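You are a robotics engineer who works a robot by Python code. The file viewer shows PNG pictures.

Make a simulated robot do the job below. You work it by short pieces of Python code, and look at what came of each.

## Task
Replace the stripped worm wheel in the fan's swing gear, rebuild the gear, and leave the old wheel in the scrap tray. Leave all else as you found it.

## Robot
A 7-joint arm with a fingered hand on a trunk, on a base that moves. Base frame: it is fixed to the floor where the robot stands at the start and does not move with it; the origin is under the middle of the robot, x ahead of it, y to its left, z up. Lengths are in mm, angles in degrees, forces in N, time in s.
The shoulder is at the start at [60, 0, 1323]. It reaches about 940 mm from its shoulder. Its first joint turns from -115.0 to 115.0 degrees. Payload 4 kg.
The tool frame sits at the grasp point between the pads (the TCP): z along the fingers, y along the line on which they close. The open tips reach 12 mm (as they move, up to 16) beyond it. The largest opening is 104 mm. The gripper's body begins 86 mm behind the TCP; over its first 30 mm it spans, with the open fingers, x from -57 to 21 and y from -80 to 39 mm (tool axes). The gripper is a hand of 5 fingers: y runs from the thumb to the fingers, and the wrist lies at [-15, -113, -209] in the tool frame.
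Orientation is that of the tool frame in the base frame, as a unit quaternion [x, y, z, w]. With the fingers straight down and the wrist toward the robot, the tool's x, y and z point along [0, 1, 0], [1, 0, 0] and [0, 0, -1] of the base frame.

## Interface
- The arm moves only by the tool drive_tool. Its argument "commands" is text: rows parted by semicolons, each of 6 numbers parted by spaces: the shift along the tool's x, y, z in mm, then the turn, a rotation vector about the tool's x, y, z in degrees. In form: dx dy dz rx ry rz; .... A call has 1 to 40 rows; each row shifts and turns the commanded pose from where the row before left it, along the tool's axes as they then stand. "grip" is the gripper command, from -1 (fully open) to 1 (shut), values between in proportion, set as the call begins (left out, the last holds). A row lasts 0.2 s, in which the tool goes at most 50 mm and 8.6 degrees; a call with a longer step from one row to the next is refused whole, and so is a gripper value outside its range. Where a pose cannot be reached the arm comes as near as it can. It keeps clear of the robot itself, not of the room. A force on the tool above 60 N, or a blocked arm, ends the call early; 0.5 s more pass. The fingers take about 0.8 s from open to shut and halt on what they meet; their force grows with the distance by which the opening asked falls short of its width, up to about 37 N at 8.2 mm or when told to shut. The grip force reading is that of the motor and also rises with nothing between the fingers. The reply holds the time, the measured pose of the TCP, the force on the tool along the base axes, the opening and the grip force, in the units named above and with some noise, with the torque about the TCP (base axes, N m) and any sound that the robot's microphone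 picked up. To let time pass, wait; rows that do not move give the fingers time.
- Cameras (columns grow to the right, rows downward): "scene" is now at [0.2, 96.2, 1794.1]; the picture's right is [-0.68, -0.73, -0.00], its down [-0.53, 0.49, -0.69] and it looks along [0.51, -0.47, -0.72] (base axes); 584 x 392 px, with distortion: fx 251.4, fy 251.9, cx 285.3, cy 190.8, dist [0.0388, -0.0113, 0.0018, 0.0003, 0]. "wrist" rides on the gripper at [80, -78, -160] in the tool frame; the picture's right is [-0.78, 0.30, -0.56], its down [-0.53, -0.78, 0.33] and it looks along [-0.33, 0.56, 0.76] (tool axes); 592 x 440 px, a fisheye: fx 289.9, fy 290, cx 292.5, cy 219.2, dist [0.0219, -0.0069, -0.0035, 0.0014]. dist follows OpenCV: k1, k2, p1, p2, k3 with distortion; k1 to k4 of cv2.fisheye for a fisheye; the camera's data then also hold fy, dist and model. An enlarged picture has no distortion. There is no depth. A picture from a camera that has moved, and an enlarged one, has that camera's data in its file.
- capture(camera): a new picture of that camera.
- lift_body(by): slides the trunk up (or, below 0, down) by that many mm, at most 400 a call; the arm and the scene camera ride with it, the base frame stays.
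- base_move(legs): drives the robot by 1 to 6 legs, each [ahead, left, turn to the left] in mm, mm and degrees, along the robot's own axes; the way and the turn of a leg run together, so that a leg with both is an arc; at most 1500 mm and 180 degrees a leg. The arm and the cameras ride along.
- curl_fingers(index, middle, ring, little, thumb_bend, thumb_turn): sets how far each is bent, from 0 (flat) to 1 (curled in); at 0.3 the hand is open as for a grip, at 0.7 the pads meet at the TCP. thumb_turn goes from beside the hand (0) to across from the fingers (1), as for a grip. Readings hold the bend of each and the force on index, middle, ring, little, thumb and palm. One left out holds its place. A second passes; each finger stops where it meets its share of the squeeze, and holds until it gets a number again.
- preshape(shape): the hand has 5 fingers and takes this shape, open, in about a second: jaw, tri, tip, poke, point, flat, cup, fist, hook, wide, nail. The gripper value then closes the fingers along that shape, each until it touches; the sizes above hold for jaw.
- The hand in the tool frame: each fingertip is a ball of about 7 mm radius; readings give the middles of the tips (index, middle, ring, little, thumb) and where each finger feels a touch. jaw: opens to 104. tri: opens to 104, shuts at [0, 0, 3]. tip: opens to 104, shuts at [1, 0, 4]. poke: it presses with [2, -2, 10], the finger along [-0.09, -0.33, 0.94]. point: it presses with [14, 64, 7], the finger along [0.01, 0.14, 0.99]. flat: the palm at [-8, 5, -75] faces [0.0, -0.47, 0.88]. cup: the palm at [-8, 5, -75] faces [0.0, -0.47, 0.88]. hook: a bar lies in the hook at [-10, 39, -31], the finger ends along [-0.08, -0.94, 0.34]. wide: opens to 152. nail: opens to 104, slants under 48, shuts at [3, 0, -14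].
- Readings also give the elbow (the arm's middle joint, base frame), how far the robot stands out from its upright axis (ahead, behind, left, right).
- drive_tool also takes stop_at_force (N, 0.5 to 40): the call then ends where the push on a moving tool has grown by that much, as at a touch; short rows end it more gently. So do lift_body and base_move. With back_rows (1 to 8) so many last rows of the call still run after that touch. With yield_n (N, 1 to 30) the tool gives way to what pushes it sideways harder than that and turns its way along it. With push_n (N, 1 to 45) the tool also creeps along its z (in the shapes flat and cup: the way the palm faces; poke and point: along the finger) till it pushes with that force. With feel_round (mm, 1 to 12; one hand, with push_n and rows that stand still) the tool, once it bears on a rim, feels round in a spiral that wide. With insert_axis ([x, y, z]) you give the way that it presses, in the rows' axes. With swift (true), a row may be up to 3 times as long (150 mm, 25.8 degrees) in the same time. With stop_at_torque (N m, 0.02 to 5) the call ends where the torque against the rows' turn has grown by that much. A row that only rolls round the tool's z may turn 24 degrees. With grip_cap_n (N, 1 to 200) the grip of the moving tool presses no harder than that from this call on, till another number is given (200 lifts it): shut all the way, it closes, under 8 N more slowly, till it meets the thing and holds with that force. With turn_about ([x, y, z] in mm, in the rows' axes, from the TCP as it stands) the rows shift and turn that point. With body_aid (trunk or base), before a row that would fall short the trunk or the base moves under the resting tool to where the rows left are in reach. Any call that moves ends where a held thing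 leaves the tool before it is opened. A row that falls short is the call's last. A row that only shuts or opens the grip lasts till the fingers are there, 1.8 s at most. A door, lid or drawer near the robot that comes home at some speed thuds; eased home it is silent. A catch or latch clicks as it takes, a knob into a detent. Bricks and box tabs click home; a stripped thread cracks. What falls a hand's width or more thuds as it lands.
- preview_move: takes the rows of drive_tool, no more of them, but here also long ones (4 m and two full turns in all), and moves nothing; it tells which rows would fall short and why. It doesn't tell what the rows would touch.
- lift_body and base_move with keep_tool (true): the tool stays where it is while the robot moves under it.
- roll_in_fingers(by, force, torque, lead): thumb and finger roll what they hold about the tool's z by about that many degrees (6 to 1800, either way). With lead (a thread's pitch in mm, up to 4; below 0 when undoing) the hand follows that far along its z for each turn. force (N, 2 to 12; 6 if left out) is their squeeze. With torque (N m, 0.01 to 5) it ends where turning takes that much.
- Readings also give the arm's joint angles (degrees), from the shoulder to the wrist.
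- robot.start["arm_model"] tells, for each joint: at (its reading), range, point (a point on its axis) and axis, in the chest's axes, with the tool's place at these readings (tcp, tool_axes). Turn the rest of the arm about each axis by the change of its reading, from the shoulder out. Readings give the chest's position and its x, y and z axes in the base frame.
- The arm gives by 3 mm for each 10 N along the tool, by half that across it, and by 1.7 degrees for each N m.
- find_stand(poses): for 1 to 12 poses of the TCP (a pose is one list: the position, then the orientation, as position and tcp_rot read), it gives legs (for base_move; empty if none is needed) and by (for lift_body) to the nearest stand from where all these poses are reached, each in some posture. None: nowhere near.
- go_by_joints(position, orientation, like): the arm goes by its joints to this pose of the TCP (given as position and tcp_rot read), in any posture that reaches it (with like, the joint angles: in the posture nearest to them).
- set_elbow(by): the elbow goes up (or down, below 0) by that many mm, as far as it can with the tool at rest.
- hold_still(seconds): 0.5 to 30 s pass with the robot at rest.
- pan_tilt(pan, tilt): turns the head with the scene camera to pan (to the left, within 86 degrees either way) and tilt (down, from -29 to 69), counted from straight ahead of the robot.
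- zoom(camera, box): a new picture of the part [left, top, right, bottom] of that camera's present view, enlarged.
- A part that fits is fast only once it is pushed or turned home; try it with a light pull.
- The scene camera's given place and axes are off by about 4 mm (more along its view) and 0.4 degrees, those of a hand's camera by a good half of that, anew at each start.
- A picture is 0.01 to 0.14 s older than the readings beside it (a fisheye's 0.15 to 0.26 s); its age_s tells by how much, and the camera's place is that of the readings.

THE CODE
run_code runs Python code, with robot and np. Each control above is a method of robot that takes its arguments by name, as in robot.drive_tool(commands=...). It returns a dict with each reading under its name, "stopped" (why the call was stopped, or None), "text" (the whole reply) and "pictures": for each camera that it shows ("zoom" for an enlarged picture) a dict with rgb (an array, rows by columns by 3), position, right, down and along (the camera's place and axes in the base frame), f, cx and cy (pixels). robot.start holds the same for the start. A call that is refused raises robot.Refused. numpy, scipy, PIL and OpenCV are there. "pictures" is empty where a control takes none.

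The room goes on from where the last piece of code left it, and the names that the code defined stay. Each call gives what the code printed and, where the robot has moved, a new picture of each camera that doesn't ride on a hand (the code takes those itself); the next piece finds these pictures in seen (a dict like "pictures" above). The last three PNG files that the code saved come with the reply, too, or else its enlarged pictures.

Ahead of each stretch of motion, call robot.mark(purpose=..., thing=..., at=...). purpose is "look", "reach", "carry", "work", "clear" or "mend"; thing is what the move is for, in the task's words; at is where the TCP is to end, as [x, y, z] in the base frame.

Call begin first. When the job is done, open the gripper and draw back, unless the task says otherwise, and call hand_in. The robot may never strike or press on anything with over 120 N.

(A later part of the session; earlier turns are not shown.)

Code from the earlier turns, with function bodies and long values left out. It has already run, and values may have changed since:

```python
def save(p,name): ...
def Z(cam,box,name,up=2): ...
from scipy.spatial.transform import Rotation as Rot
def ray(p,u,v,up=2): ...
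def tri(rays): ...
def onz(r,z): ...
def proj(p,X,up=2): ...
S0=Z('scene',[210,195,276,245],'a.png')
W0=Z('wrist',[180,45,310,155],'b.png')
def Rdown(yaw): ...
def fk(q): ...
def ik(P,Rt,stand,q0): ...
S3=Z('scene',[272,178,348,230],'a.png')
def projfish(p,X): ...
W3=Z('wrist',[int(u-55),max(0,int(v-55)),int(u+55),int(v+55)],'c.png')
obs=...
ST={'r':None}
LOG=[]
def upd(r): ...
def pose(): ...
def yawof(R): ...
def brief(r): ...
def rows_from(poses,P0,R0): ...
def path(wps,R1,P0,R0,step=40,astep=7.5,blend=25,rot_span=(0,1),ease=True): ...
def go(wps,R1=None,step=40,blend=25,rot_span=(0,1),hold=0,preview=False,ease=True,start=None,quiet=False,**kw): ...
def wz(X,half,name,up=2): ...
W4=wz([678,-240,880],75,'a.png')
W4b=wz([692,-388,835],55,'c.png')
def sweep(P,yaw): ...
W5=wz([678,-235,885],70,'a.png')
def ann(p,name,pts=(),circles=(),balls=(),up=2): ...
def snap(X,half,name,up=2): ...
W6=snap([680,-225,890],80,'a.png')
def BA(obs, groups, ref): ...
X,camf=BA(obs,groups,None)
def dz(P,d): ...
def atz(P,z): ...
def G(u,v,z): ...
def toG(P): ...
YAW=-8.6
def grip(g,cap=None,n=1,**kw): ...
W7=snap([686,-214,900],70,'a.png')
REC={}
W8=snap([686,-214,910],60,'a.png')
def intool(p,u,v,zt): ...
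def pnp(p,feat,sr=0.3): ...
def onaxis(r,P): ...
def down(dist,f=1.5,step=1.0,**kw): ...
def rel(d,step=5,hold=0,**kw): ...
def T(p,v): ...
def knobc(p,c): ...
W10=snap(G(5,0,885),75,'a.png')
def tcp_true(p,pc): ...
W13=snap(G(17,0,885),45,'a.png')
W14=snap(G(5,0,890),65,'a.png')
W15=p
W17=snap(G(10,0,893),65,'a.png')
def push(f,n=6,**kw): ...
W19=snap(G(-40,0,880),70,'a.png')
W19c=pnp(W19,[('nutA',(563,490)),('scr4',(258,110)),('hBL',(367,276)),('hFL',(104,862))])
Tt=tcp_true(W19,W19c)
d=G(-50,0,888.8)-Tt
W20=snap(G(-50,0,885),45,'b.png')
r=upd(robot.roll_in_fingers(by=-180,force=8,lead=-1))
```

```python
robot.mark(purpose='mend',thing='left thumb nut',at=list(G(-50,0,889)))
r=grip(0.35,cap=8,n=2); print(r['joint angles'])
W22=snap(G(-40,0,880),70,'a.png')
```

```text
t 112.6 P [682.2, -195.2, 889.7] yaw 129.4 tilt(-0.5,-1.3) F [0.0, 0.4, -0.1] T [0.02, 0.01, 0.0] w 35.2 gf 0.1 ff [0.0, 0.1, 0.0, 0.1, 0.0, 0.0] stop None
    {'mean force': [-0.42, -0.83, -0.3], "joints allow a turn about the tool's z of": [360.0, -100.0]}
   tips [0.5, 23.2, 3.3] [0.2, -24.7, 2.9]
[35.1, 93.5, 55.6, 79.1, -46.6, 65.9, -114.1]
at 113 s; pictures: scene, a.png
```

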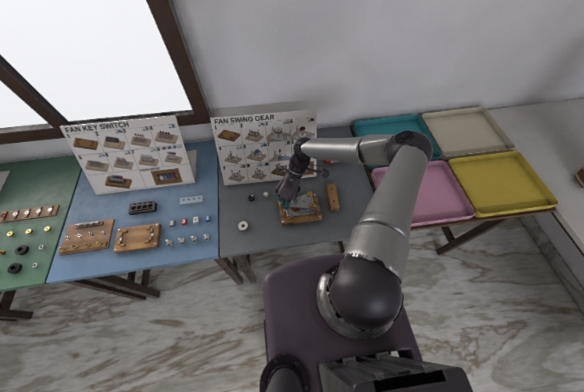

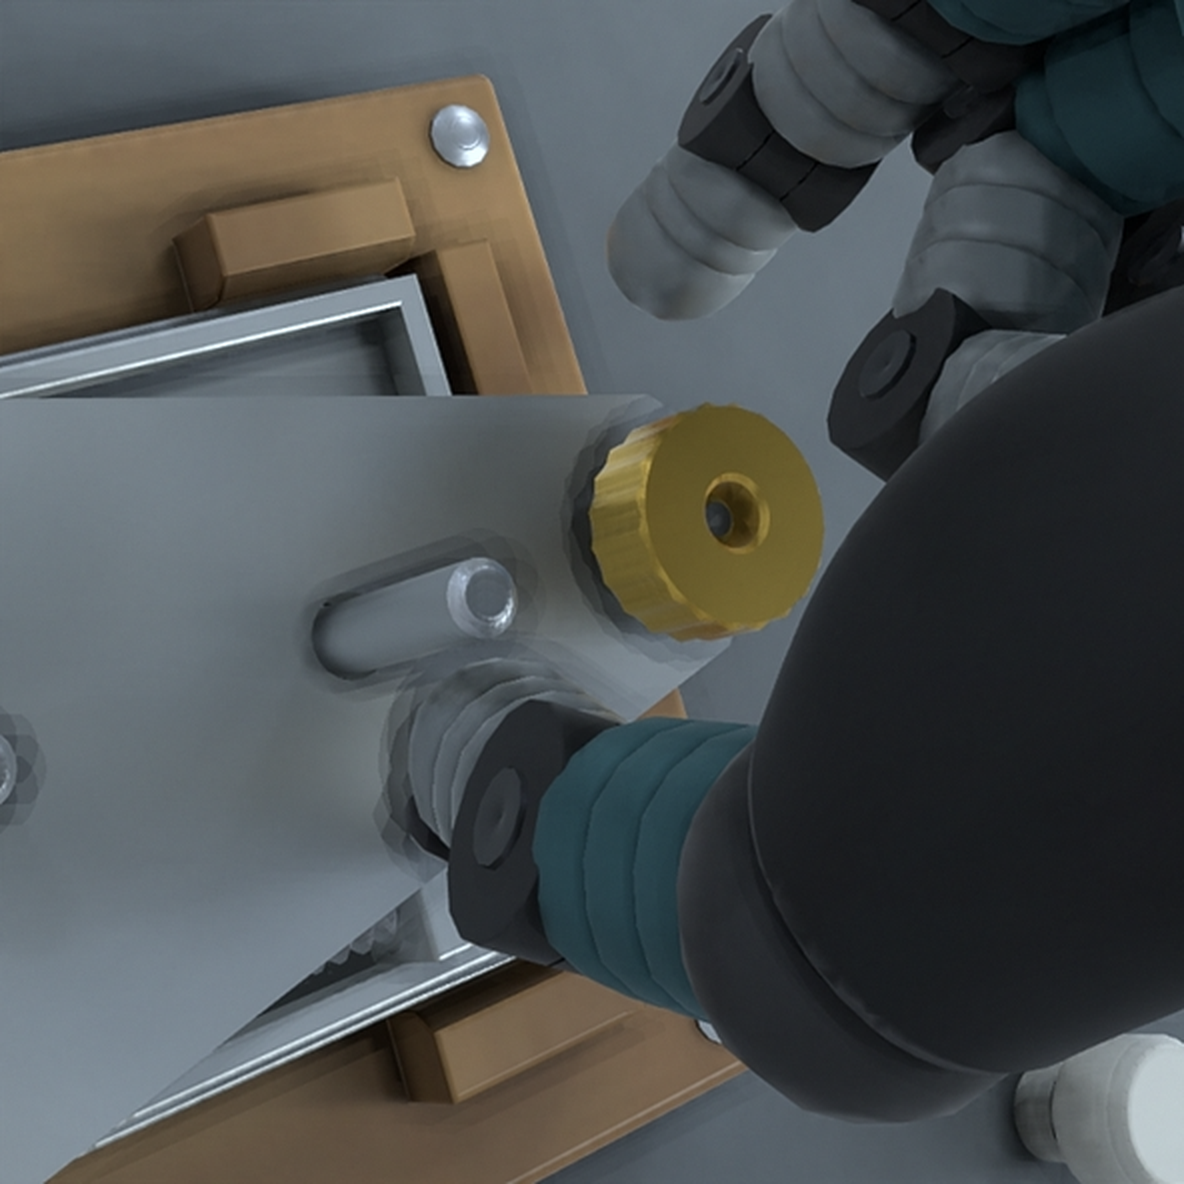

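```python
W22c=pnp(W22,[('scr1',(460,136)),('hFL',(414,274)),('shaftK',(486,596)),(G(-18,0,875.3),(347,637)),('nutA',(738,513))])
print(toG(tcp_true(W22,W22c)),toG(pose()[0]))
print('nut z',onaxis(ray(W22c,738,513),G(-50,0,0)))
for l in LOG[-4:]: print(l['t'],l['chest position'],l['joint angles'])
p=snap(G(-50,0,885),25,'a.png')
```

```text
pnp [-0.63  1.15 -2.52  0.47 -0.13  0.1 ] res px 2.3
[-38.03  -7.85 888.07] [-36.11  -7.57 889.7 ]
nut z (np.float64(888.9453333276861), np.float64(0.12148149696899012))
83.2 [223.5, -182.4, 1319.5] [10.9, 69.6, 20.6, 118.2, 18.1, -46.1, -27.5]
84.1 [223.4, -182.4, 1319.5] [10.4, 72.4, 20.2, 116.4, 17.2, -47.2, -27.0]
110.1 [222.0, -183.4, 1319.7] [35.0, 93.6, 55.7, 79.1, -46.7, 65.8, -113.9]
112.6 [222.6, -183.1, 1319.5] [35.1, 93.5, 55.6, 79.1, -46.6, 65.9, -114.1]
at 113 s; pictures: a.png
```

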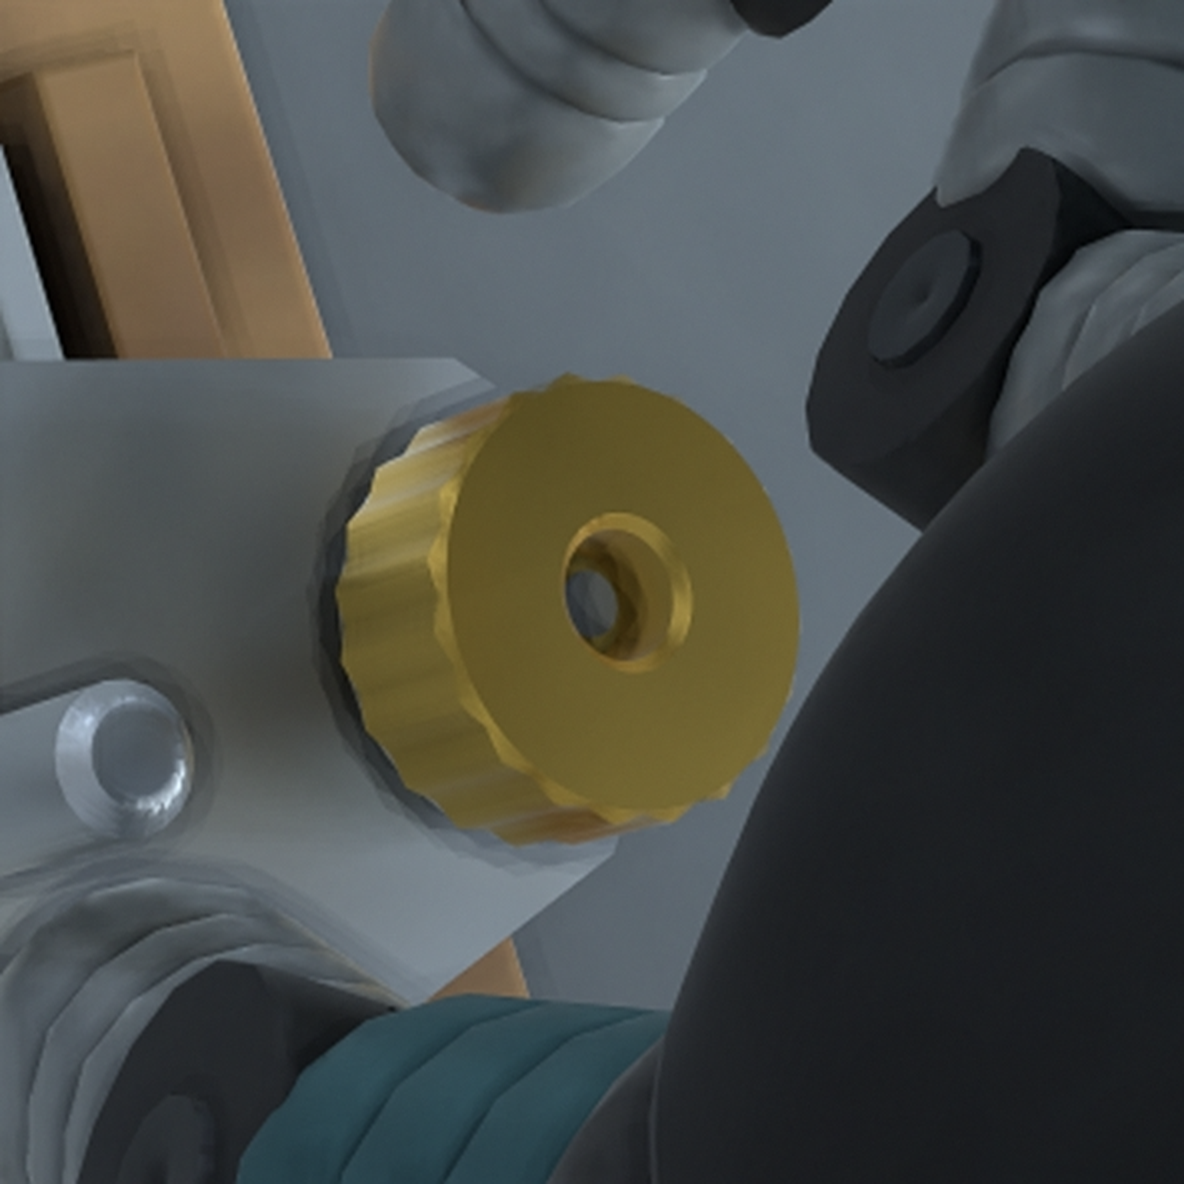

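```python
def intoolx(p,u,v,xt):
    o,d=ray(p,u,v); o=p['R'].inv().apply(o-p['P']); d=p['R'].inv().apply(d); return o+d*(xt-o[0])/d[0]
print('thumb disc',[intoolx(W7,618,712,x) for x in (8,10,12)])
print('disc rim',[intoolx(W7,*uv,10) for uv in ((566,760),(580,828),(645,603))])
print('nail',[intoolx(W7,*uv,5) for uv in ((527,715),(545,750),(563,760))])
print('index disc',[intoolx(W7,757,210,x) for x in (7,9)],[intoolx(W7,*uv,8) for uv in ((706,275),(790,148))])
print('mid disc',[intoolx(W20,995,385,x) for x in (-2,0)])
```

```text
thumb disc [array([  8.  , -24.65, -14.34]), array([ 10.  , -26.1 , -18.34]), array([ 12.  , -27.55, -22.33])]
disc rim [array([ 10.  , -29.14, -12.95]), array([ 10.  , -34.73, -18.7 ]), array([ 10.  , -17.22, -16.61])]
nail [array([  5.  , -20.77,   7.24]), array([  5.  , -24.44,   1.65]), array([  5.  , -25.68,  -2.07])]
index disc [array([ 7.  , 24.67, -5.55]), array([ 9.  , 21.9 , -9.74])] [array([ 8.  , 18.1 , -2.35]), array([ 8.  , 29.32, -9.7 ])]
mid disc [array([ -2.  ,   4.77, -26.94]), array([  0.  ,   2.83, -30.06])]
at 113 s; pictures: none, as the robot has not moved
```

```python
def gy(wps,yaw1,step=40,astep=8.0,blend=25,rot_span=(0,1),hold=1,preview=False,quiet=False,**kw):
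    # like go, but the yaw is interpolated explicitly (any size) and the tilt is levelled on the way
    P0,R0=pose(); y0=yawof(R0)
    if 'yaw_now' in ST: y0+=360*round((ST['yaw_now']-y0)/360)
    if np.ndim(wps)==1: wps=[wps]
    pts=[P0]+[np.array(w,float) for w in wps]; dense=[pts[0]]
    for i in range(1,len(pts)-1):
        a,b,c=pts[i-1],pts[i],pts[i+1]; la=np.linalg.norm(b-a); lc=np.linalg.norm(c-b)
        s=b+(a-b)/max(la,1e-6)*min(blend,la*0.5); e=b+(c-b)/max(lc,1e-6)*min(blend,lc*0.5)
        for t in np.linspace(0,1,9): dense.append((1-t)**2*s+2*t*(1-t)*b+t*t*e)
    dense.append(pts[-1]); dense=np.array(dense)
    L=np.r_[0,np.cumsum(np.linalg.norm(np.diff(dense,axis=0),axis=1)+1e-9)]
    tilt=(Rdown(y0).inv()*R0).as_rotvec(); n=1
    while True:
        tt=np.arange(1,n+1)/n; ss=0.4*tt+0.6*(3*tt**2-2*tt**3)
        fr=np.clip((ss-rot_span[0])/(rot_span[1]-rot_span[0]),0,1)
        if max(np.diff(np.r_[0,ss]))*L[-1]<=step and max(np.diff(np.r_[0,fr]))*abs(yaw1-y0)<=astep: break
        n+=1
    ps=[(np.array([np.interp(s*L[-1],L,dense[:,j]) for j in range(3)]),Rdown(y0+(yaw1-y0)*f)*Rot.from_rotvec(tilt*(1-s))) for s,f in zip(ss,fr)]
    ps+=[ps[-1]]*hold
    rows=rows_from(ps,P0,R0).split('; ')
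    if preview: print(len(rows),robot.preview_move(commands='; '.join(rows[:40]))['text']); return
    for i in range(0,len(rows),40):
        r=upd(robot.drive_tool(commands='; '.join(rows[i:i+40]),**kw))
        if r['stopped']: break
    ST['yaw_now']=yaw1; ST['R']=Rdown(yaw1)
    if not quiet: brief(r)
    return r
ST['yaw_now']=129.4
r=rel([1,2,27],step=14)
r=upd(robot.preshape(shape='tri')); print(r['fingertips'])
gy([G(-50,0,917)],-50,preview=True)
r=gy([G(-50,0,917)],-50,grip=0.35); print(r['fingertips'],r['joint angles'])
W23=snap(G(-45,0,885),75,'a.png')
```

```text
t 113.6 P [686.4, -191.8, 915.1] yaw 129.3 tilt(-0.3,-1.3) F [-0.3, 0.1, -0.1] T [-0.01, 0.02, 0.0] w 34.8 gf 0.1 ff [0.0, 0.0, 0.0, 0.1, 0.0, 0.0] stop None
    {"joints allow a turn about the tool's z of": [360.0, -100.0]}
[[8.4, 57.5, 2.6], [-8.6, 53.6, 3.5], [-24.3, -6.5, -55.5], [-36.4, -8.1, -61.5], [0.1, -58.5, 2.0]]
31 every row is in reach
fingertips at the last pose, as now bent (base frame): [[736.0, -221.0, 915.0], [720.0, -229.0, 914.0], [669.0, -192.0, 974.0], [659.0, -198.0, 980.0], [655.0, -136.0, 916.0]]
t 121.1 P [691.3, -181.2, 918.6] yaw -50.1 tilt(-0.1,-0.3) F [-0.1, -0.1, 0.0] T [0.01, 0.03, -0.02] w 31.2 gf 0.1 ff [0.0, 0.0, 0.1, 0.1, 0.0, 0.1] stop None
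    {"joints allow a turn about the tool's z of": [290.0, -280.0]}
[[9.3, 24.5, 3.6], [-9.5, 24.1, 4.0], [-25.3, -6.6, -54.2], [-36.8, -7.7, -61.2], [0.3, -24.4, 2.7]] [7.0, 71.8, 32.6, 112.6, 61.0, -63.0, -22.6]
at 121 s; pictures: scene, a.png
```

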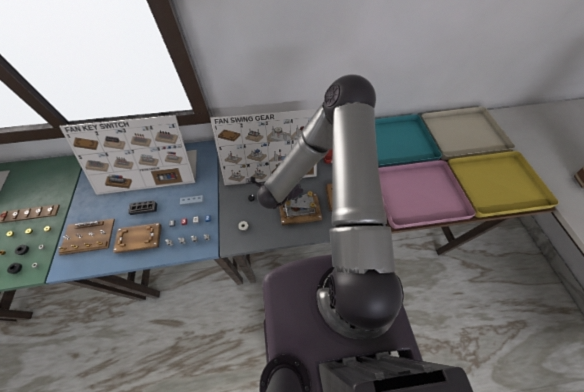

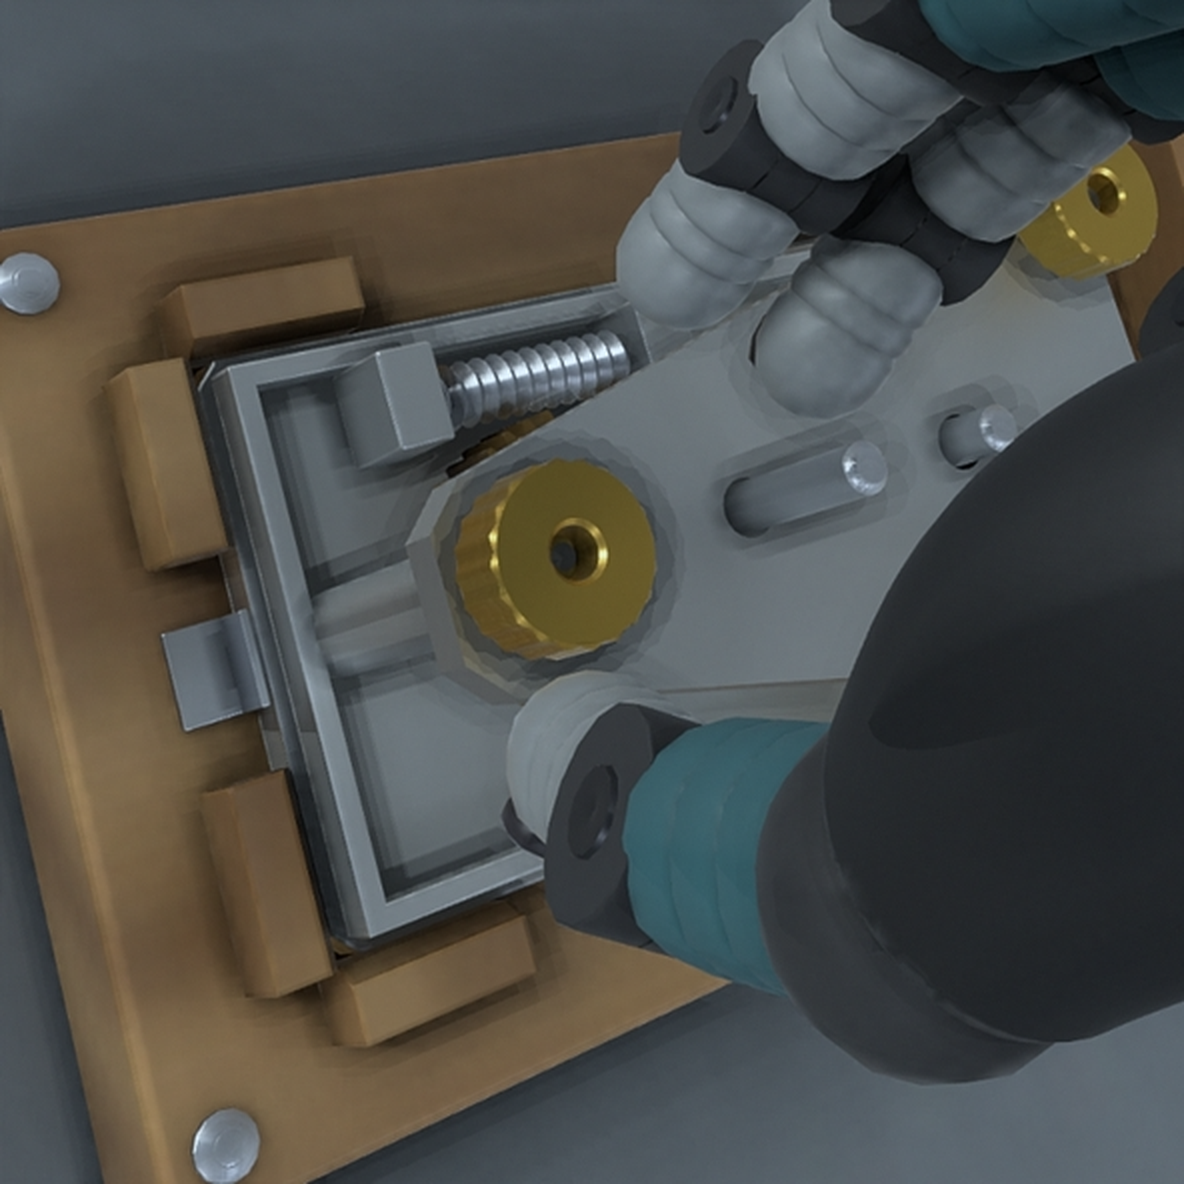

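```python
W23c=pnp(W23,[('scr1',(226,1146)),('scr4',(27,283)),('hFL',(369,938)),('hBL',(229,366)),('nutC',(1107,188))])
Tt=tcp_true(W23,W23c); print(toG(Tt),toG(pose()[0])); print('nut z',onaxis(ray(W23c,579,549),G(-50,0,0)))
print('gear shaft',onaxis(ray(W23c,998,427),G(17,0,0)))
off=Tt-pose()[0]; print('off',off)
robot.mark(purpose='reach',thing='left thumb nut',at=list(G(-50,0,889)))
tgt=G(-50,0,888.8)-1.8*Rdown(-45).apply([0,1,0])-off
r=gy([atz(tgt,905),tgt],-45,step=10,rot_span=(0,0.5))
r=grip(1,cap=14,n=3); print(r['fingertips'])
W24=snap(G(-45,0,885),50,'a.png')
```

```text
pnp [-0.49 -0.22 -0.19 -0.12  0.07  0.15] res px 4.2
[-51.14  -1.51 918.67] [-51.31  -0.67 918.6 ]
nut z (np.float64(888.5676075172007), np.float64(0.0014833082900635867))
gear shaft (np.float64(883.2365637112878), np.float64(0.10813840822654514))
off [-0.85 -0.05  0.07]
t 122.3 P [692.1, -180.7, 889.1] yaw -45.0 tilt(0.2,0.6) F [-0.7, -1.3, 0.2] T [-0.02, -0.03, 0.0] w 31.2 gf 0.3 ff [0.1, 0.1, 0.0, 0.0, 0.0, 0.1] stop None
    {"joints allow a turn about the tool's z of": [290.0, -270.0]}
t 124.2 P [695.2, -178.9, 889.4] yaw -44.8 tilt(0.2,0.3) F [4.1, 2.6, 1.2] T [0.02, 0.01, 0.03] w 2.9 gf 14.1 ff [2.0, 9.3, 0.0, 0.0, 10.7, 0.0] stop None
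    {'mean force': [0.71, -0.12, 1.92], 'touch': [[2.6, 4.1, 4.3], [-8.9, 11.0, 6.6], None, None, [-1.3, -5.7, 6.5]], "joints allow a turn about the tool's z of": [290.0, -270.0]}
   tips [7.4, 2.0, 1.5] [3.7, -3.8, 2.6]
[[7.4, 2.0, 1.5], [-9.8, 11.3, 4.8], [-26.0, -7.1, -60.2], [-34.7, -8.4, -66.4], [3.7, -3.8, 2.6]]
at 124 s; pictures: scene, a.png
```

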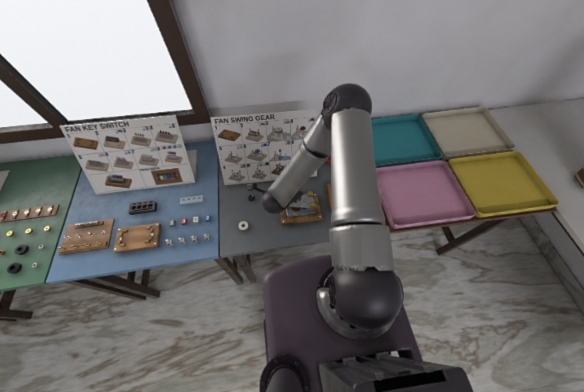

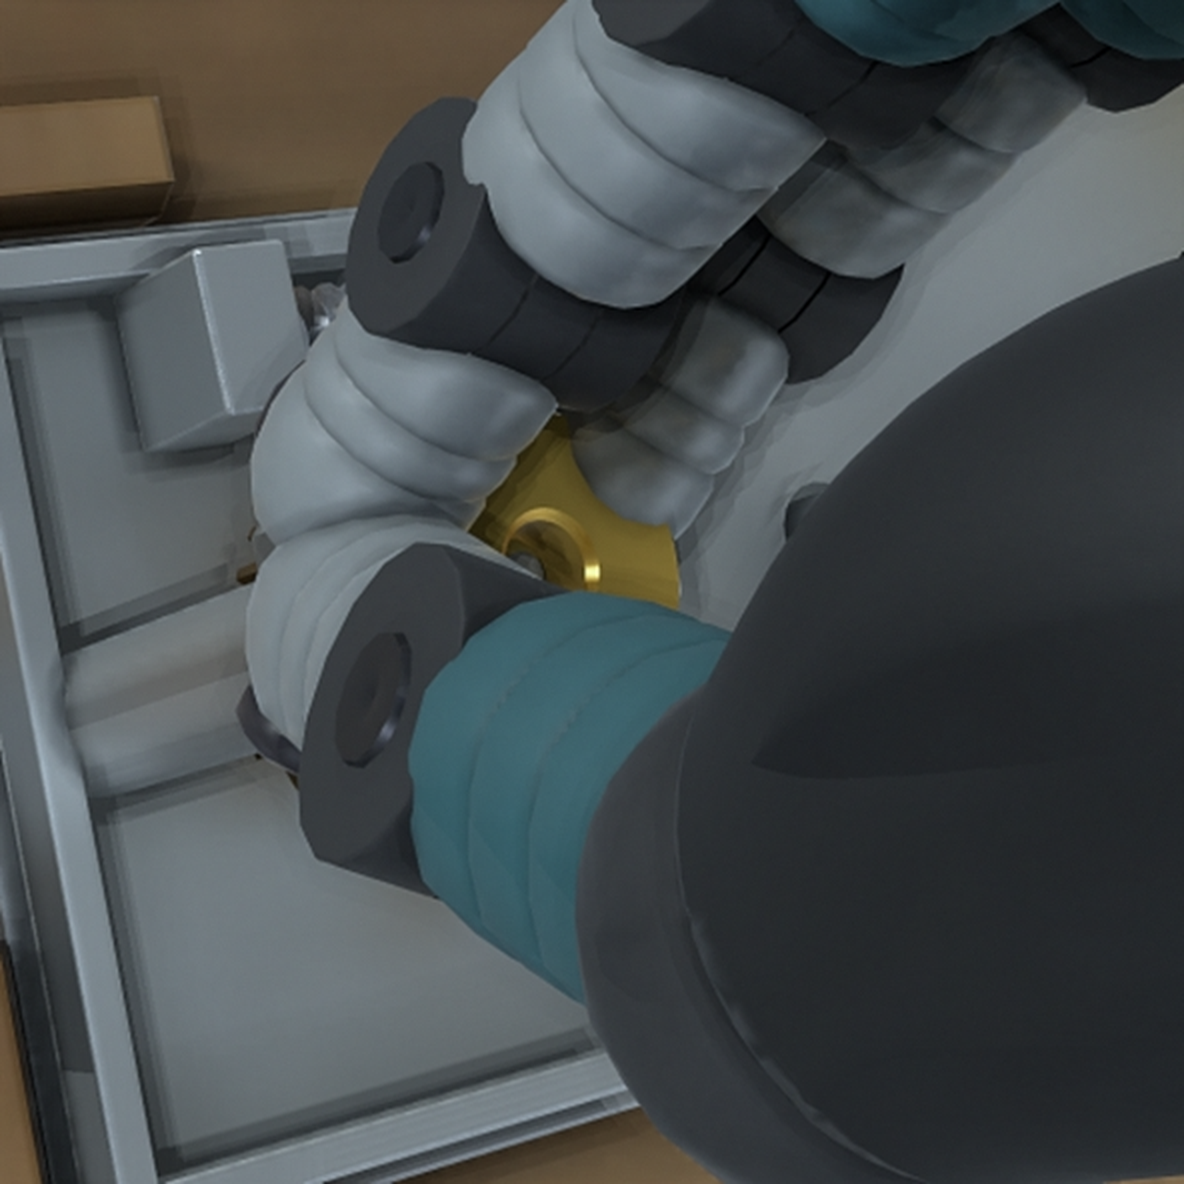

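```python
print(intool(W24,549,565,0.4))
robot.mark(purpose='mend',thing='left thumb nut',at=list(G(-50,0,889)))
r=grip(0.35,cap=8,n=2); print(r['fingertips'])
W25=snap(G(-45,0,875),80,'a.png')
```

```text
[-4.36 -0.4   0.4 ]
t 126.8 P [695.0, -179.4, 889.6] yaw -45.0 tilt(0.2,0.4) F [-0.1, 0.4, -0.9] T [0.0, -0.01, 0.02] w 35.1 gf 0.1 ff [0.0, 0.0, 0.0, 0.0, 0.1, 0.1] stop None
    {'mean force': [0.97, 0.66, -0.25], "joints allow a turn about the tool's z of": [290.0, -270.0]}
   tips [9.5, 24.6, 4.3] [1.1, -24.4, 3.6]
[[9.5, 24.6, 4.3], [-9.7, 23.8, 4.1], [-24.9, -7.1, -56.2], [-36.1, -8.2, -63.0], [1.1, -24.4, 3.6]]
at 127 s; pictures: scene, a.png
```

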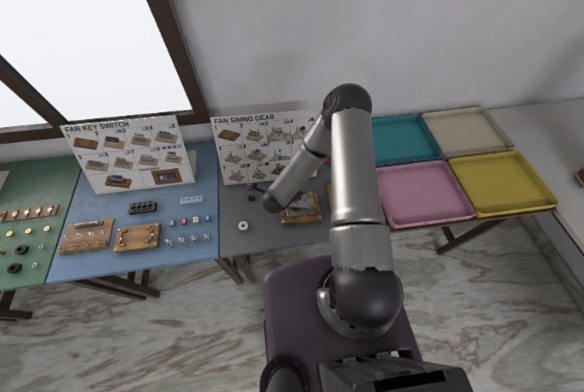

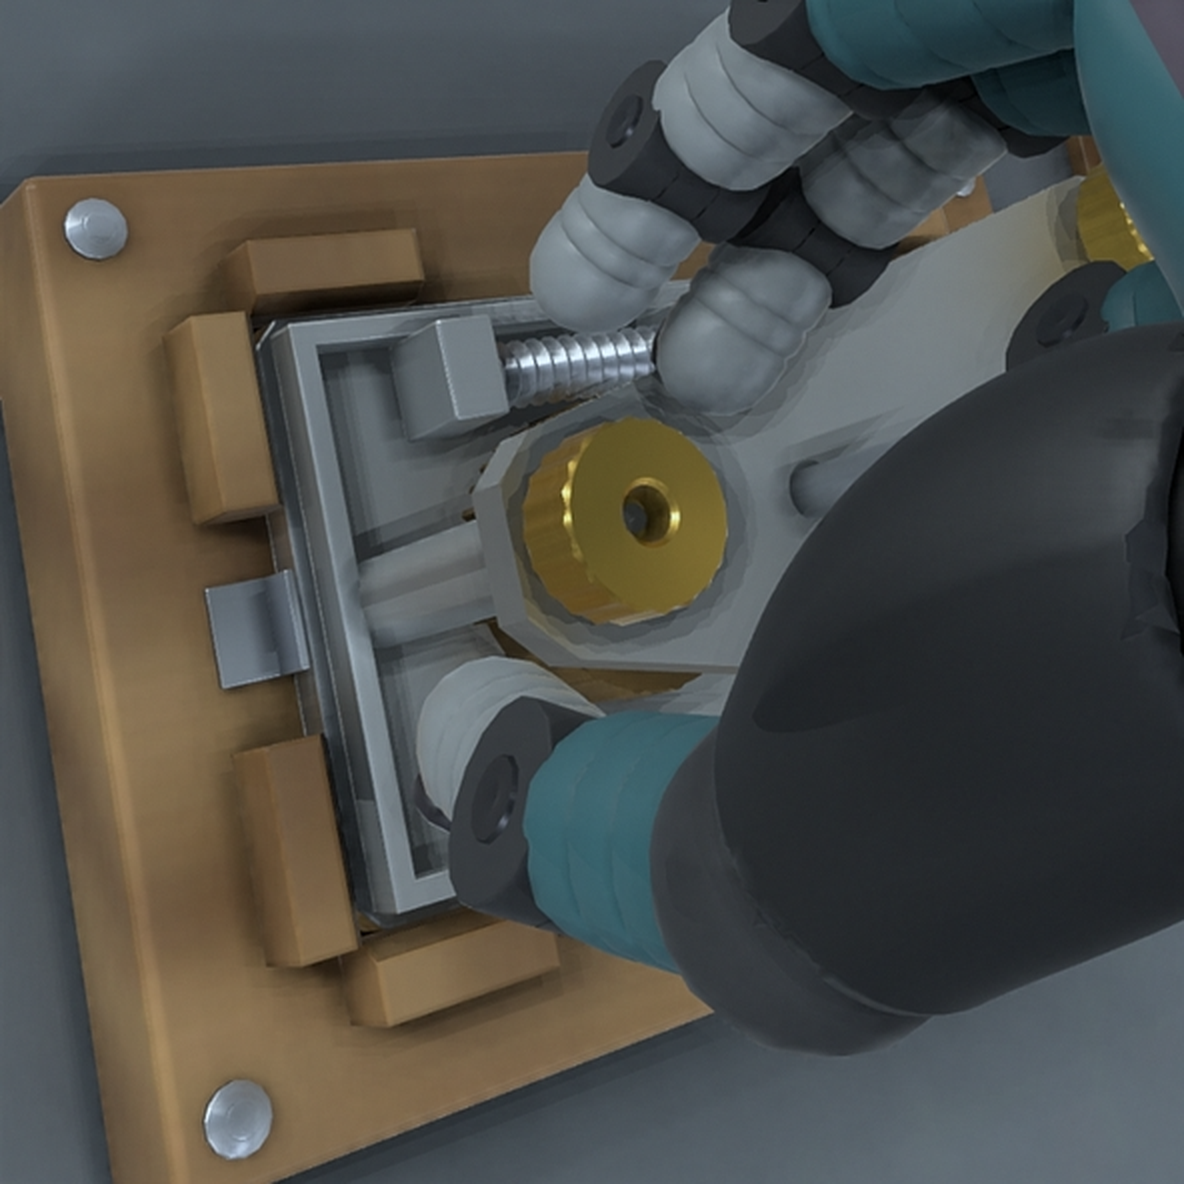

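```python
W25c=pnp(W25,[('scr1',(238,1119)),('scr4',(96,229)),('hFL',(399,913)),('hBL',(288,323)),(G(-18,0,875.3),(815,488))])
Tt=tcp_true(W25,W25c); print(toG(Tt),toG(pose()[0])); print('nut z',onaxis(ray(W25c,652,512),G(-50,0,0)))
print(W25['R'].inv().apply(G(-50,0,889)-Tt), intool(W25,652,512,0.4))
print(toG(onz(ray(W25c,399,913),833)),toG(onz(ray(W25c,288,323),833)))
ann(W25,'a.png',balls=[(T(W25,W25['ft'][i]),7) for i in (0,1,4)])
print(W25['R'].inv().apply(W25['position']-W25['P']))
```

```text
pnp [-1.49  0.16 -4.31 -0.02 -0.11 -0.16] res px 4.1
[-53.95   0.67 885.32] [-53.65   2.72 889.6 ]
nut z (np.float64(888.334997095075), np.float64(0.2755866079067248))
[-3.6   1.82 -3.71] [-5.64  2.64  0.4 ]
[-57.79 -35.04 833.  ] [-57.92  35.06 833.  ]
[  81.35  -77.42 -161.62]
at 127 s; pictures: a.png
```

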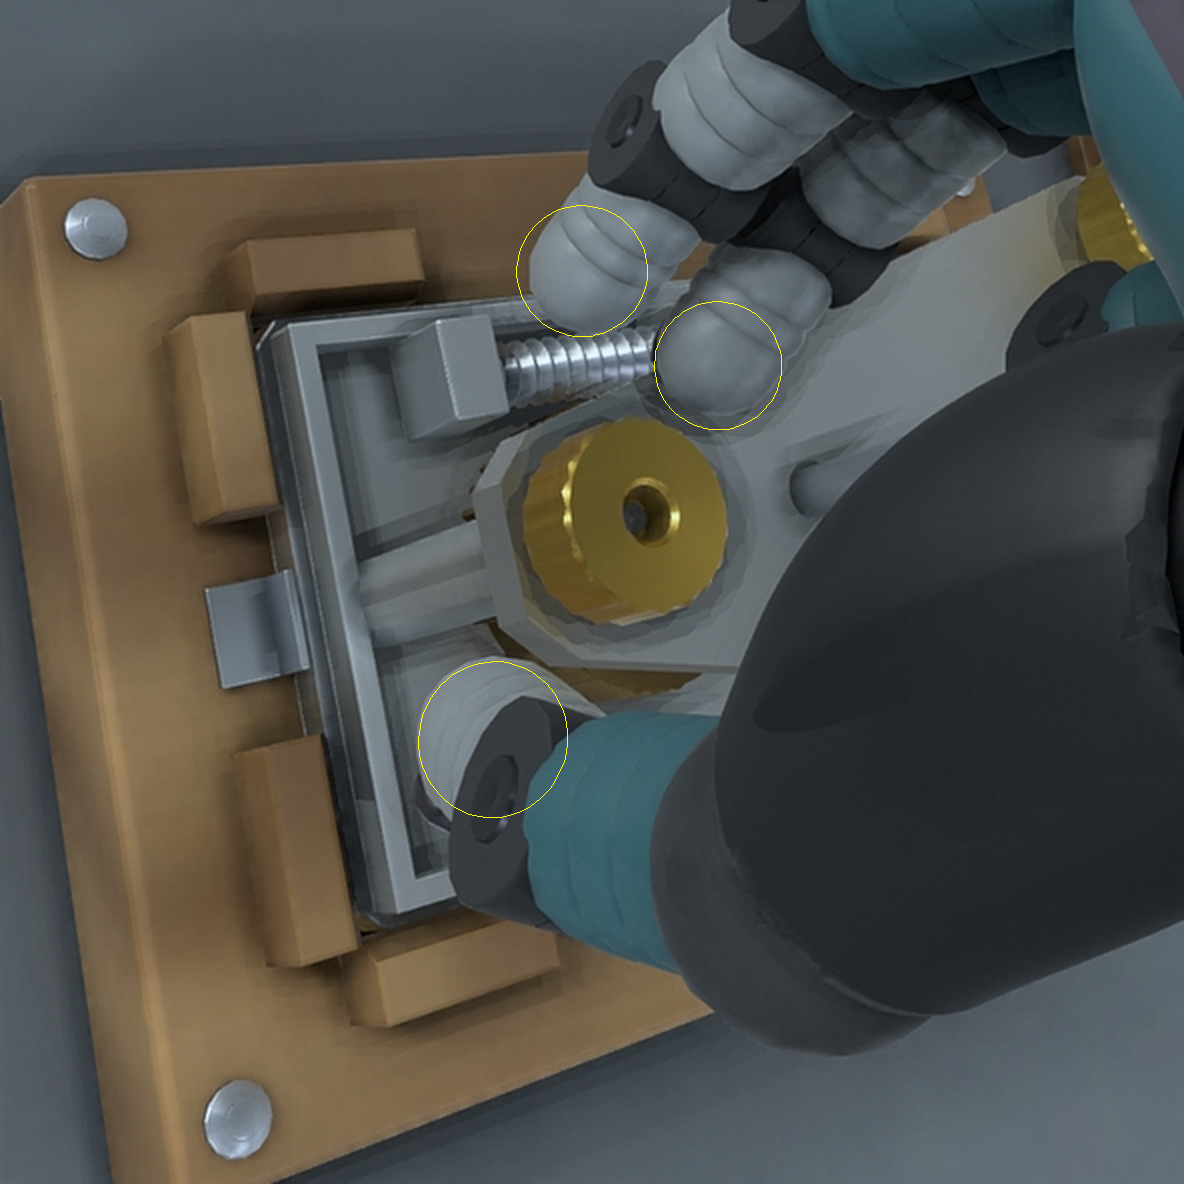

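```python
def addobs(p,d):
    for k,a in d.items(): obs.setdefault(k,[]).append((p,)+tuple(a))
addobs(W7,{'nutA':(275,402),'nutB':(993,1103),'scr4':(43,52),'hBL':(146,216)})
addobs(W8,{'nutA':(192,397),'nutB':(963,1153),'hBL':(81,179)})
addobs(W10,{'nutA':(120,258),'pin':(838,638),'hBL':(71,125),'hFR':(674,1121)})
addobs(W14,{'nutA':(31,232),'nutB':(892,1058),'nutC':(1053,515)})
addobs(W19,{'nutA':(563,490),'scr4':(258,110),'hBL':(367,276),'hFL':(104,862)})
addobs(W22,{'scr1':(460,136),'hFL':(414,274),'nutA':(738,513)})
addobs(W23,{'scr1':(226,1146),'scr4':(27,283),'hFL':(369,938),'hBL':(229,366),'nutC':(1107,188),'nutA':(579,549)})
addobs(W25,{'scr1':(238,1119),'scr4':(96,229),'hFL':(399,913),'hBL':(288,323),'nutA':(652,512)})
addobs(W4,{'hFL':(90,606)})
for p,a in ((W4,(540,469)),(W6,(487,474)),(W7,(496,590)),(W8,(436,597)),(W10,(373,469)),(W14,(315,469)),(W22,(347,637)),(W23,(749,506))): addobs(p,{'holeK':a})
for p,a in ((W19,(142,465)),(W23,(162,632)),(W25,(205,588)),(W5,(47,261)),(W6,(21,326))): addobs(p,{'clipB':a})
for p,a in ((W19,(95,561)),(W23,(184,731)),(W25,(223,688)),(W4,(166,438))): addobs(p,{'clipF':a})
Xold=dict(X)
pics=[('W5',W5),('W6',W6),('W7',W7),('W8',W8),('W10',W10),('W14',W14),('W19',W19),('W22',W22),('W23',W23),('W25',W25)]
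groups=[([S0],6,0.5),([W0],5,0.4),([S3],5,0.5),([W3],3,0.3),([W4,W4b],2.5,0.3)]+[([p],2,0.3) for n,p in pics]
X2,camf=BA(obs,groups,None)
for n,p in pics: print(n,round(yawof(p['R'])),p['R'].inv().apply(p['position']-p['P']),camf(p)['position']-p['position'])
```

```text
cost 61.21377377823027 333
[[ 0.74 -0.33  6.28  0.19 -0.    0.1 ]
 [ 2.69 -2.09 -0.89  0.16  0.11  0.05]
 [-1.28 -1.83  3.66  0.3  -0.14  0.05]
 [-0.45 -0.04  0.11 -0.14  0.   -0.12]
 [ 0.44  0.71 -1.73 -0.08 -0.15  0.1 ]
 [-0.19 -0.06 -0.87 -0.21  0.15  0.02]
 [ 0.02 -0.52  0.7  -0.21 -0.22  0.05]
 [ 0.27  0.84 -0.21 -0.08  0.03 -0.04]
 [-0.73 -0.84 -0.83 -0.08 -0.14  0.05]
 [ 1.18 -0.61  2.06 -0.04  0.14 -0.14]
 [-0.01  1.24  1.74 -0.16 -0.11 -0.13]
 [ 1.   -0.78  1.48  0.09 -0.01 -0.04]
 [-0.4   2.51 -2.26  0.2   0.04  0.  ]
 [-0.68 -1.26  0.66 -0.01  0.09  0.21]
 [-0.85 -0.3  -2.55  0.04  0.07 -0.17]]
nutA [ 691.61 -183.07  889.82] [np.float64(0.7), np.float64(1.4), np.float64(1.1), np.float64(0.8), np.float64(0.3), np.float64(1.3), np.float64(1.1), np.float64(0.6), np.float64(0.6), np.float64(1.0), np.float64(3.7), np.float64(0.6), np.float64(1.1), np.float64(1.0), np.float64(0.3)]
nutB [ 651.83 -272.29  889.83] [np.float64(1.6), np.float64(1.1), np.float64(0.7), np.float64(0.2), np.float64(0.7), np.float64(0.8), np.float64(0.2), np.float64(1.1)]
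nutC [ 703.38 -280.06  889.82] [np.float64(0.2), np.float64(1.2), np.float64(1.7), np.float64(0.6), np.float64(1.5), np.float64(0.1), np.float64(1.0), np.float64(1.1)]
knob [ 686.6  -214.39  916.77] [np.float64(1.9), np.float64(3.4), np.float64(0.3), np.float64(1.4), np.float64(2.5), np.float64(2.1), np.float64(1.0)]
pin [ 679.95 -257.89  897.16] [np.float64(0.3), np.float64(1.6), np.float64(0.0), np.float64(0.9), np.float64(1.4), np.float64(1.1), np.float64(0.3)]
scr1 [ 644.22 -149.37  823.47] [np.float64(0.3), np.float64(0.4), np.float64(0.6), np.float64(0.9), np.float64(1.2), np.float64(0.5), np.float64(0.9)]
scr2 [ 621.54 -299.88  823.48] [np.float64(1.0), np.float64(0.6), np.float64(1.4), np.float64(0.7), np.float64(2.0), np.float64(1.3), np.float64(1.3)]
scr3 [ 724.46 -315.26  823.48] [np.float64(0.6), np.float64(0.6), np.float64(0.7), np.float64(0.3), np.float64(0.8)]
h1 [ 669.74 -381.11  827.89] [np.float64(0.6), np.float64(0.2), np.float64(0.6), np.float64(0.6), np.float64(0.8), np.float64(0.8)]
h2 [ 728.2  -394.63  827.88] [np.float64(0.4), np.float64(0.8), np.float64(0.7), np.float64(0.5), np.float64(0.5)]
scr4 [ 746.9  -165.01  823.46] [np.float64(0.5), np.float64(0.6), np.float64(0.9), np.float64(0.4), np.float64(0.8), np.float64(0.2), np.float64(0.2), np.float64(0.1)]
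hBL [ 727.47 -180.38  834.46] [np.float64(0.7), np.float64(2.0), np.float64(0.5), np.float64(0.3), np.float64(0.5), np.float64(0.3), np.float64(0.3), np.float64(1.7), np.float64(0.9)]
hFR [ 640.64 -284.95  834.42] [np.float64(2.7), np.float64(6.4), np.float64(1.6), np.float64(0.8)]
hFL [ 658.14 -169.85  834.51] [np.float64(0.7), np.float64(1.0), np.float64(1.4), np.float64(1.4), np.float64(1.3)]
holeK [ 686.63 -214.49  876.42] [np.float64(2.5), np.float64(1.4), np.float64(1.8), np.float64(0.0), np.float64(1.1), np.float64(6.0), np.float64(1.0), np.float64(1.9)]
clipB [ 700.61 -164.69  822.82] [np.float64(0.9), np.float64(0.7), np.float64(0.5), np.float64(0.4), np.float64(1.7)]
clipF [ 688.79 -162.87  823.02] [np.float64(0.5), np.float64(1.6), np.float64(0.6), np.float64(1.4)]
W5 -9 [  82.19  -78.58 -160.35] [-0.19 -0.06 -0.87]
W6 -9 [  82.15  -78.52 -160.22] [ 0.02 -0.52  0.7 ]
W7 -9 [  80.71  -77.35 -159.7 ] [ 0.27  0.84 -0.21]
W8 -9 [  81.95  -78.37 -159.17] [-0.73 -0.84 -0.83]
W10 -9 [  82.6   -77.38 -159.5 ] [ 1.18 -0.61  2.06]
W14 -9 [  79.73  -76.75 -160.04] [-0.01  1.24  1.74]
W19 -8 [  82.96  -77.31 -161.2 ] [ 1.   -0.78  1.48]
W22 129 [  77.17  -77.27 -159.12] [-0.4   2.51 -2.26]
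W23 -50 [  81.99  -77.83 -157.81] [-0.68 -1.26  0.66]
W25 -45 [  81.35  -77.42 -161.62] [-0.85 -0.3  -2.55]
at 127 s; pictures: none, as the robot has not moved
```

```python
X=dict(X2)
uu=(X['scr2']+X['scr3']-X['scr1']-X['scr4']); uu[2]=0; uu/=np.linalg.norm(uu); vv=np.array([-uu[1],uu[0],0]); C0=(X['scr1']+X['scr2']+X['scr3']+X['scr4'])/4; C0[2]=0
for k in X: print(k,toG(X[k]))
X['shaftK']=G(-18,0,899.4)
c0=np.array([81.4,-77.5,-160.2])
Mc=np.array([[-0.7755,0.2964,-0.5574],[-0.535,-0.7773,0.331],[-0.3353,0.5548,0.7615]]).T
U_,_,V_=np.linalg.svd(Mc); Mc=U_@V_
def tooltrue(pc):
    R=Rot.from_matrix(np.array([pc['right'],pc['down'],pc['along']]).T@Mc.T); return pc['position']-R.apply(c0),R
def toolcam(p):
    q=dict(p); q['position']=c0.copy(); q['right'],q['down'],q['along']=Mc.T; return q
def intool(p,u,v,zt): return onz(ray(toolcam(p),u,v),zt)
for n,p in pics:
    Pt,Rt=tooltrue(camf(p)); print(n,round(yawof(p['R'])),toG(Pt),'true-read',Pt-p['P'],(Rt*p['R'].inv()).as_rotvec(degrees=True))
Pt,Rt=tooltrue(camf(W7)); print('knob in tool',Rt.inv().apply(G(-18,0,910)-Pt))
Pt,Rt=tooltrue(camf(W25)); print('nut in tool',Rt.inv().apply(X['nutA']-Pt))
```

```text
nutA [-49.85  -0.06 889.82]
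nutB [ 44.28 -26.17 889.83]
nutC [ 44.32  25.96 889.82]
knob [-18.13  -0.38 916.77]
pin [ 25.87  -0.5  897.16]
scr1 [-76.15 -51.93 823.47]
scr2 [ 76.07 -52.03 823.48]
scr3 [ 76.    52.03 823.48]
h1 [149.24   7.69 827.89]
h2 [153.94  67.51 827.88]
scr4 [-75.92  51.93 823.46]
hBL [-57.84  35.   834.46]
hFR [ 58.46 -35.36 834.42]
hFL [-57.96 -35.13 834.51]
holeK [-18.04  -0.33 876.42]
clipB [-69.36   6.1  822.82]
clipF [-69.41  -5.85 823.02]
W5 -9 [-15.41  -5.04 979.19] true-read [-1.62  0.21 -0.51] [-0.25  0.17  0.  ]
W6 -9 [-19.68  -0.77 929.11] true-read [0.34 0.2  1.31] [-0.09 -0.4   0.06]
W7 -9 [-18.46   1.08 913.18] true-read [ 0.39  0.22 -0.72] [ 0.04 -0.04 -0.02]
W8 -9 [-18.     2.03 938.11] true-read [-1.05  0.02 -1.79] [ 0.03 -0.11  0.09]
W10 -9 [ 16.29   0.51 906.58] true-read [1.37 0.64 1.28] [ 0.04  0.02 -0.04]
W14 -9 [ 17.92   1.35 911.4 ] true-read [ 0.86 -1.01  2.  ] [-0.18 -0.13  0.02]
W19 -8 [-50.1    1.21 905.04] true-read [1.72 1.19 2.34] [ 0.22 -0.18 -0.13]
W22 129 [-42.67  -6.18 886.63] true-read [ 2.3   5.94 -3.07] [0.2  0.13 0.03]
W23 -50 [-51.36  -0.04 916.6 ] true-read [ 0.56 -0.38 -2.  ] [ 0.11 -0.18  0.26]
W25 -45 [-53.45   1.92 888.48] true-read [-0.89 -0.41 -1.12] [-0.01 -0.07 -0.13]
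knob in tool [-0.47 -1.1   3.17]
nut in tool [-4.06  0.54 -1.38]
at 127 s; pictures: none, as the robot has not moved
```

```python
print('crank',[intool(W13,622,550,z) for z in (1,2,3)])
print('knob',[intool(W8,857,455,z) for z in (-3,-2,-1)], intool(W7,737,512,-3.6))
print('crank nail',[intool(W17,870,488,z) for z in (-18,-17,-16)])
p=snap(G(-45,0,880),55,'a.png')
ft=np.mean([l['fingertips'] for l in LOG[-1:]],axis=0)
ann(toolcam(p),'a.png',balls=[(ft[i],7) for i in (0,1,4)],pts=[[0,0,0]])
ann(toolcam(W15),'b.png',balls=[(W15['ft'][i],7) for i in (0,4)],pts=[[0,0,0]])
```

```text
crank [array([ 0.92, -2.08,  1.  ]), array([ 0.42, -1.61,  2.  ]), array([-0.08, -1.14,  3.  ])]
knob [array([-1.98, -0.09, -3.  ]), array([-2.51,  0.4 , -2.  ]), array([-3.04,  0.89, -1.  ])] [-1.76 -0.61 -3.6 ]
crank nail [array([  2.44,  -0.18, -18.  ]), array([  1.89,   0.36, -17.  ]), array([  1.33,   0.9 , -16.  ])]
at 127 s; pictures: a.png, b.png
```

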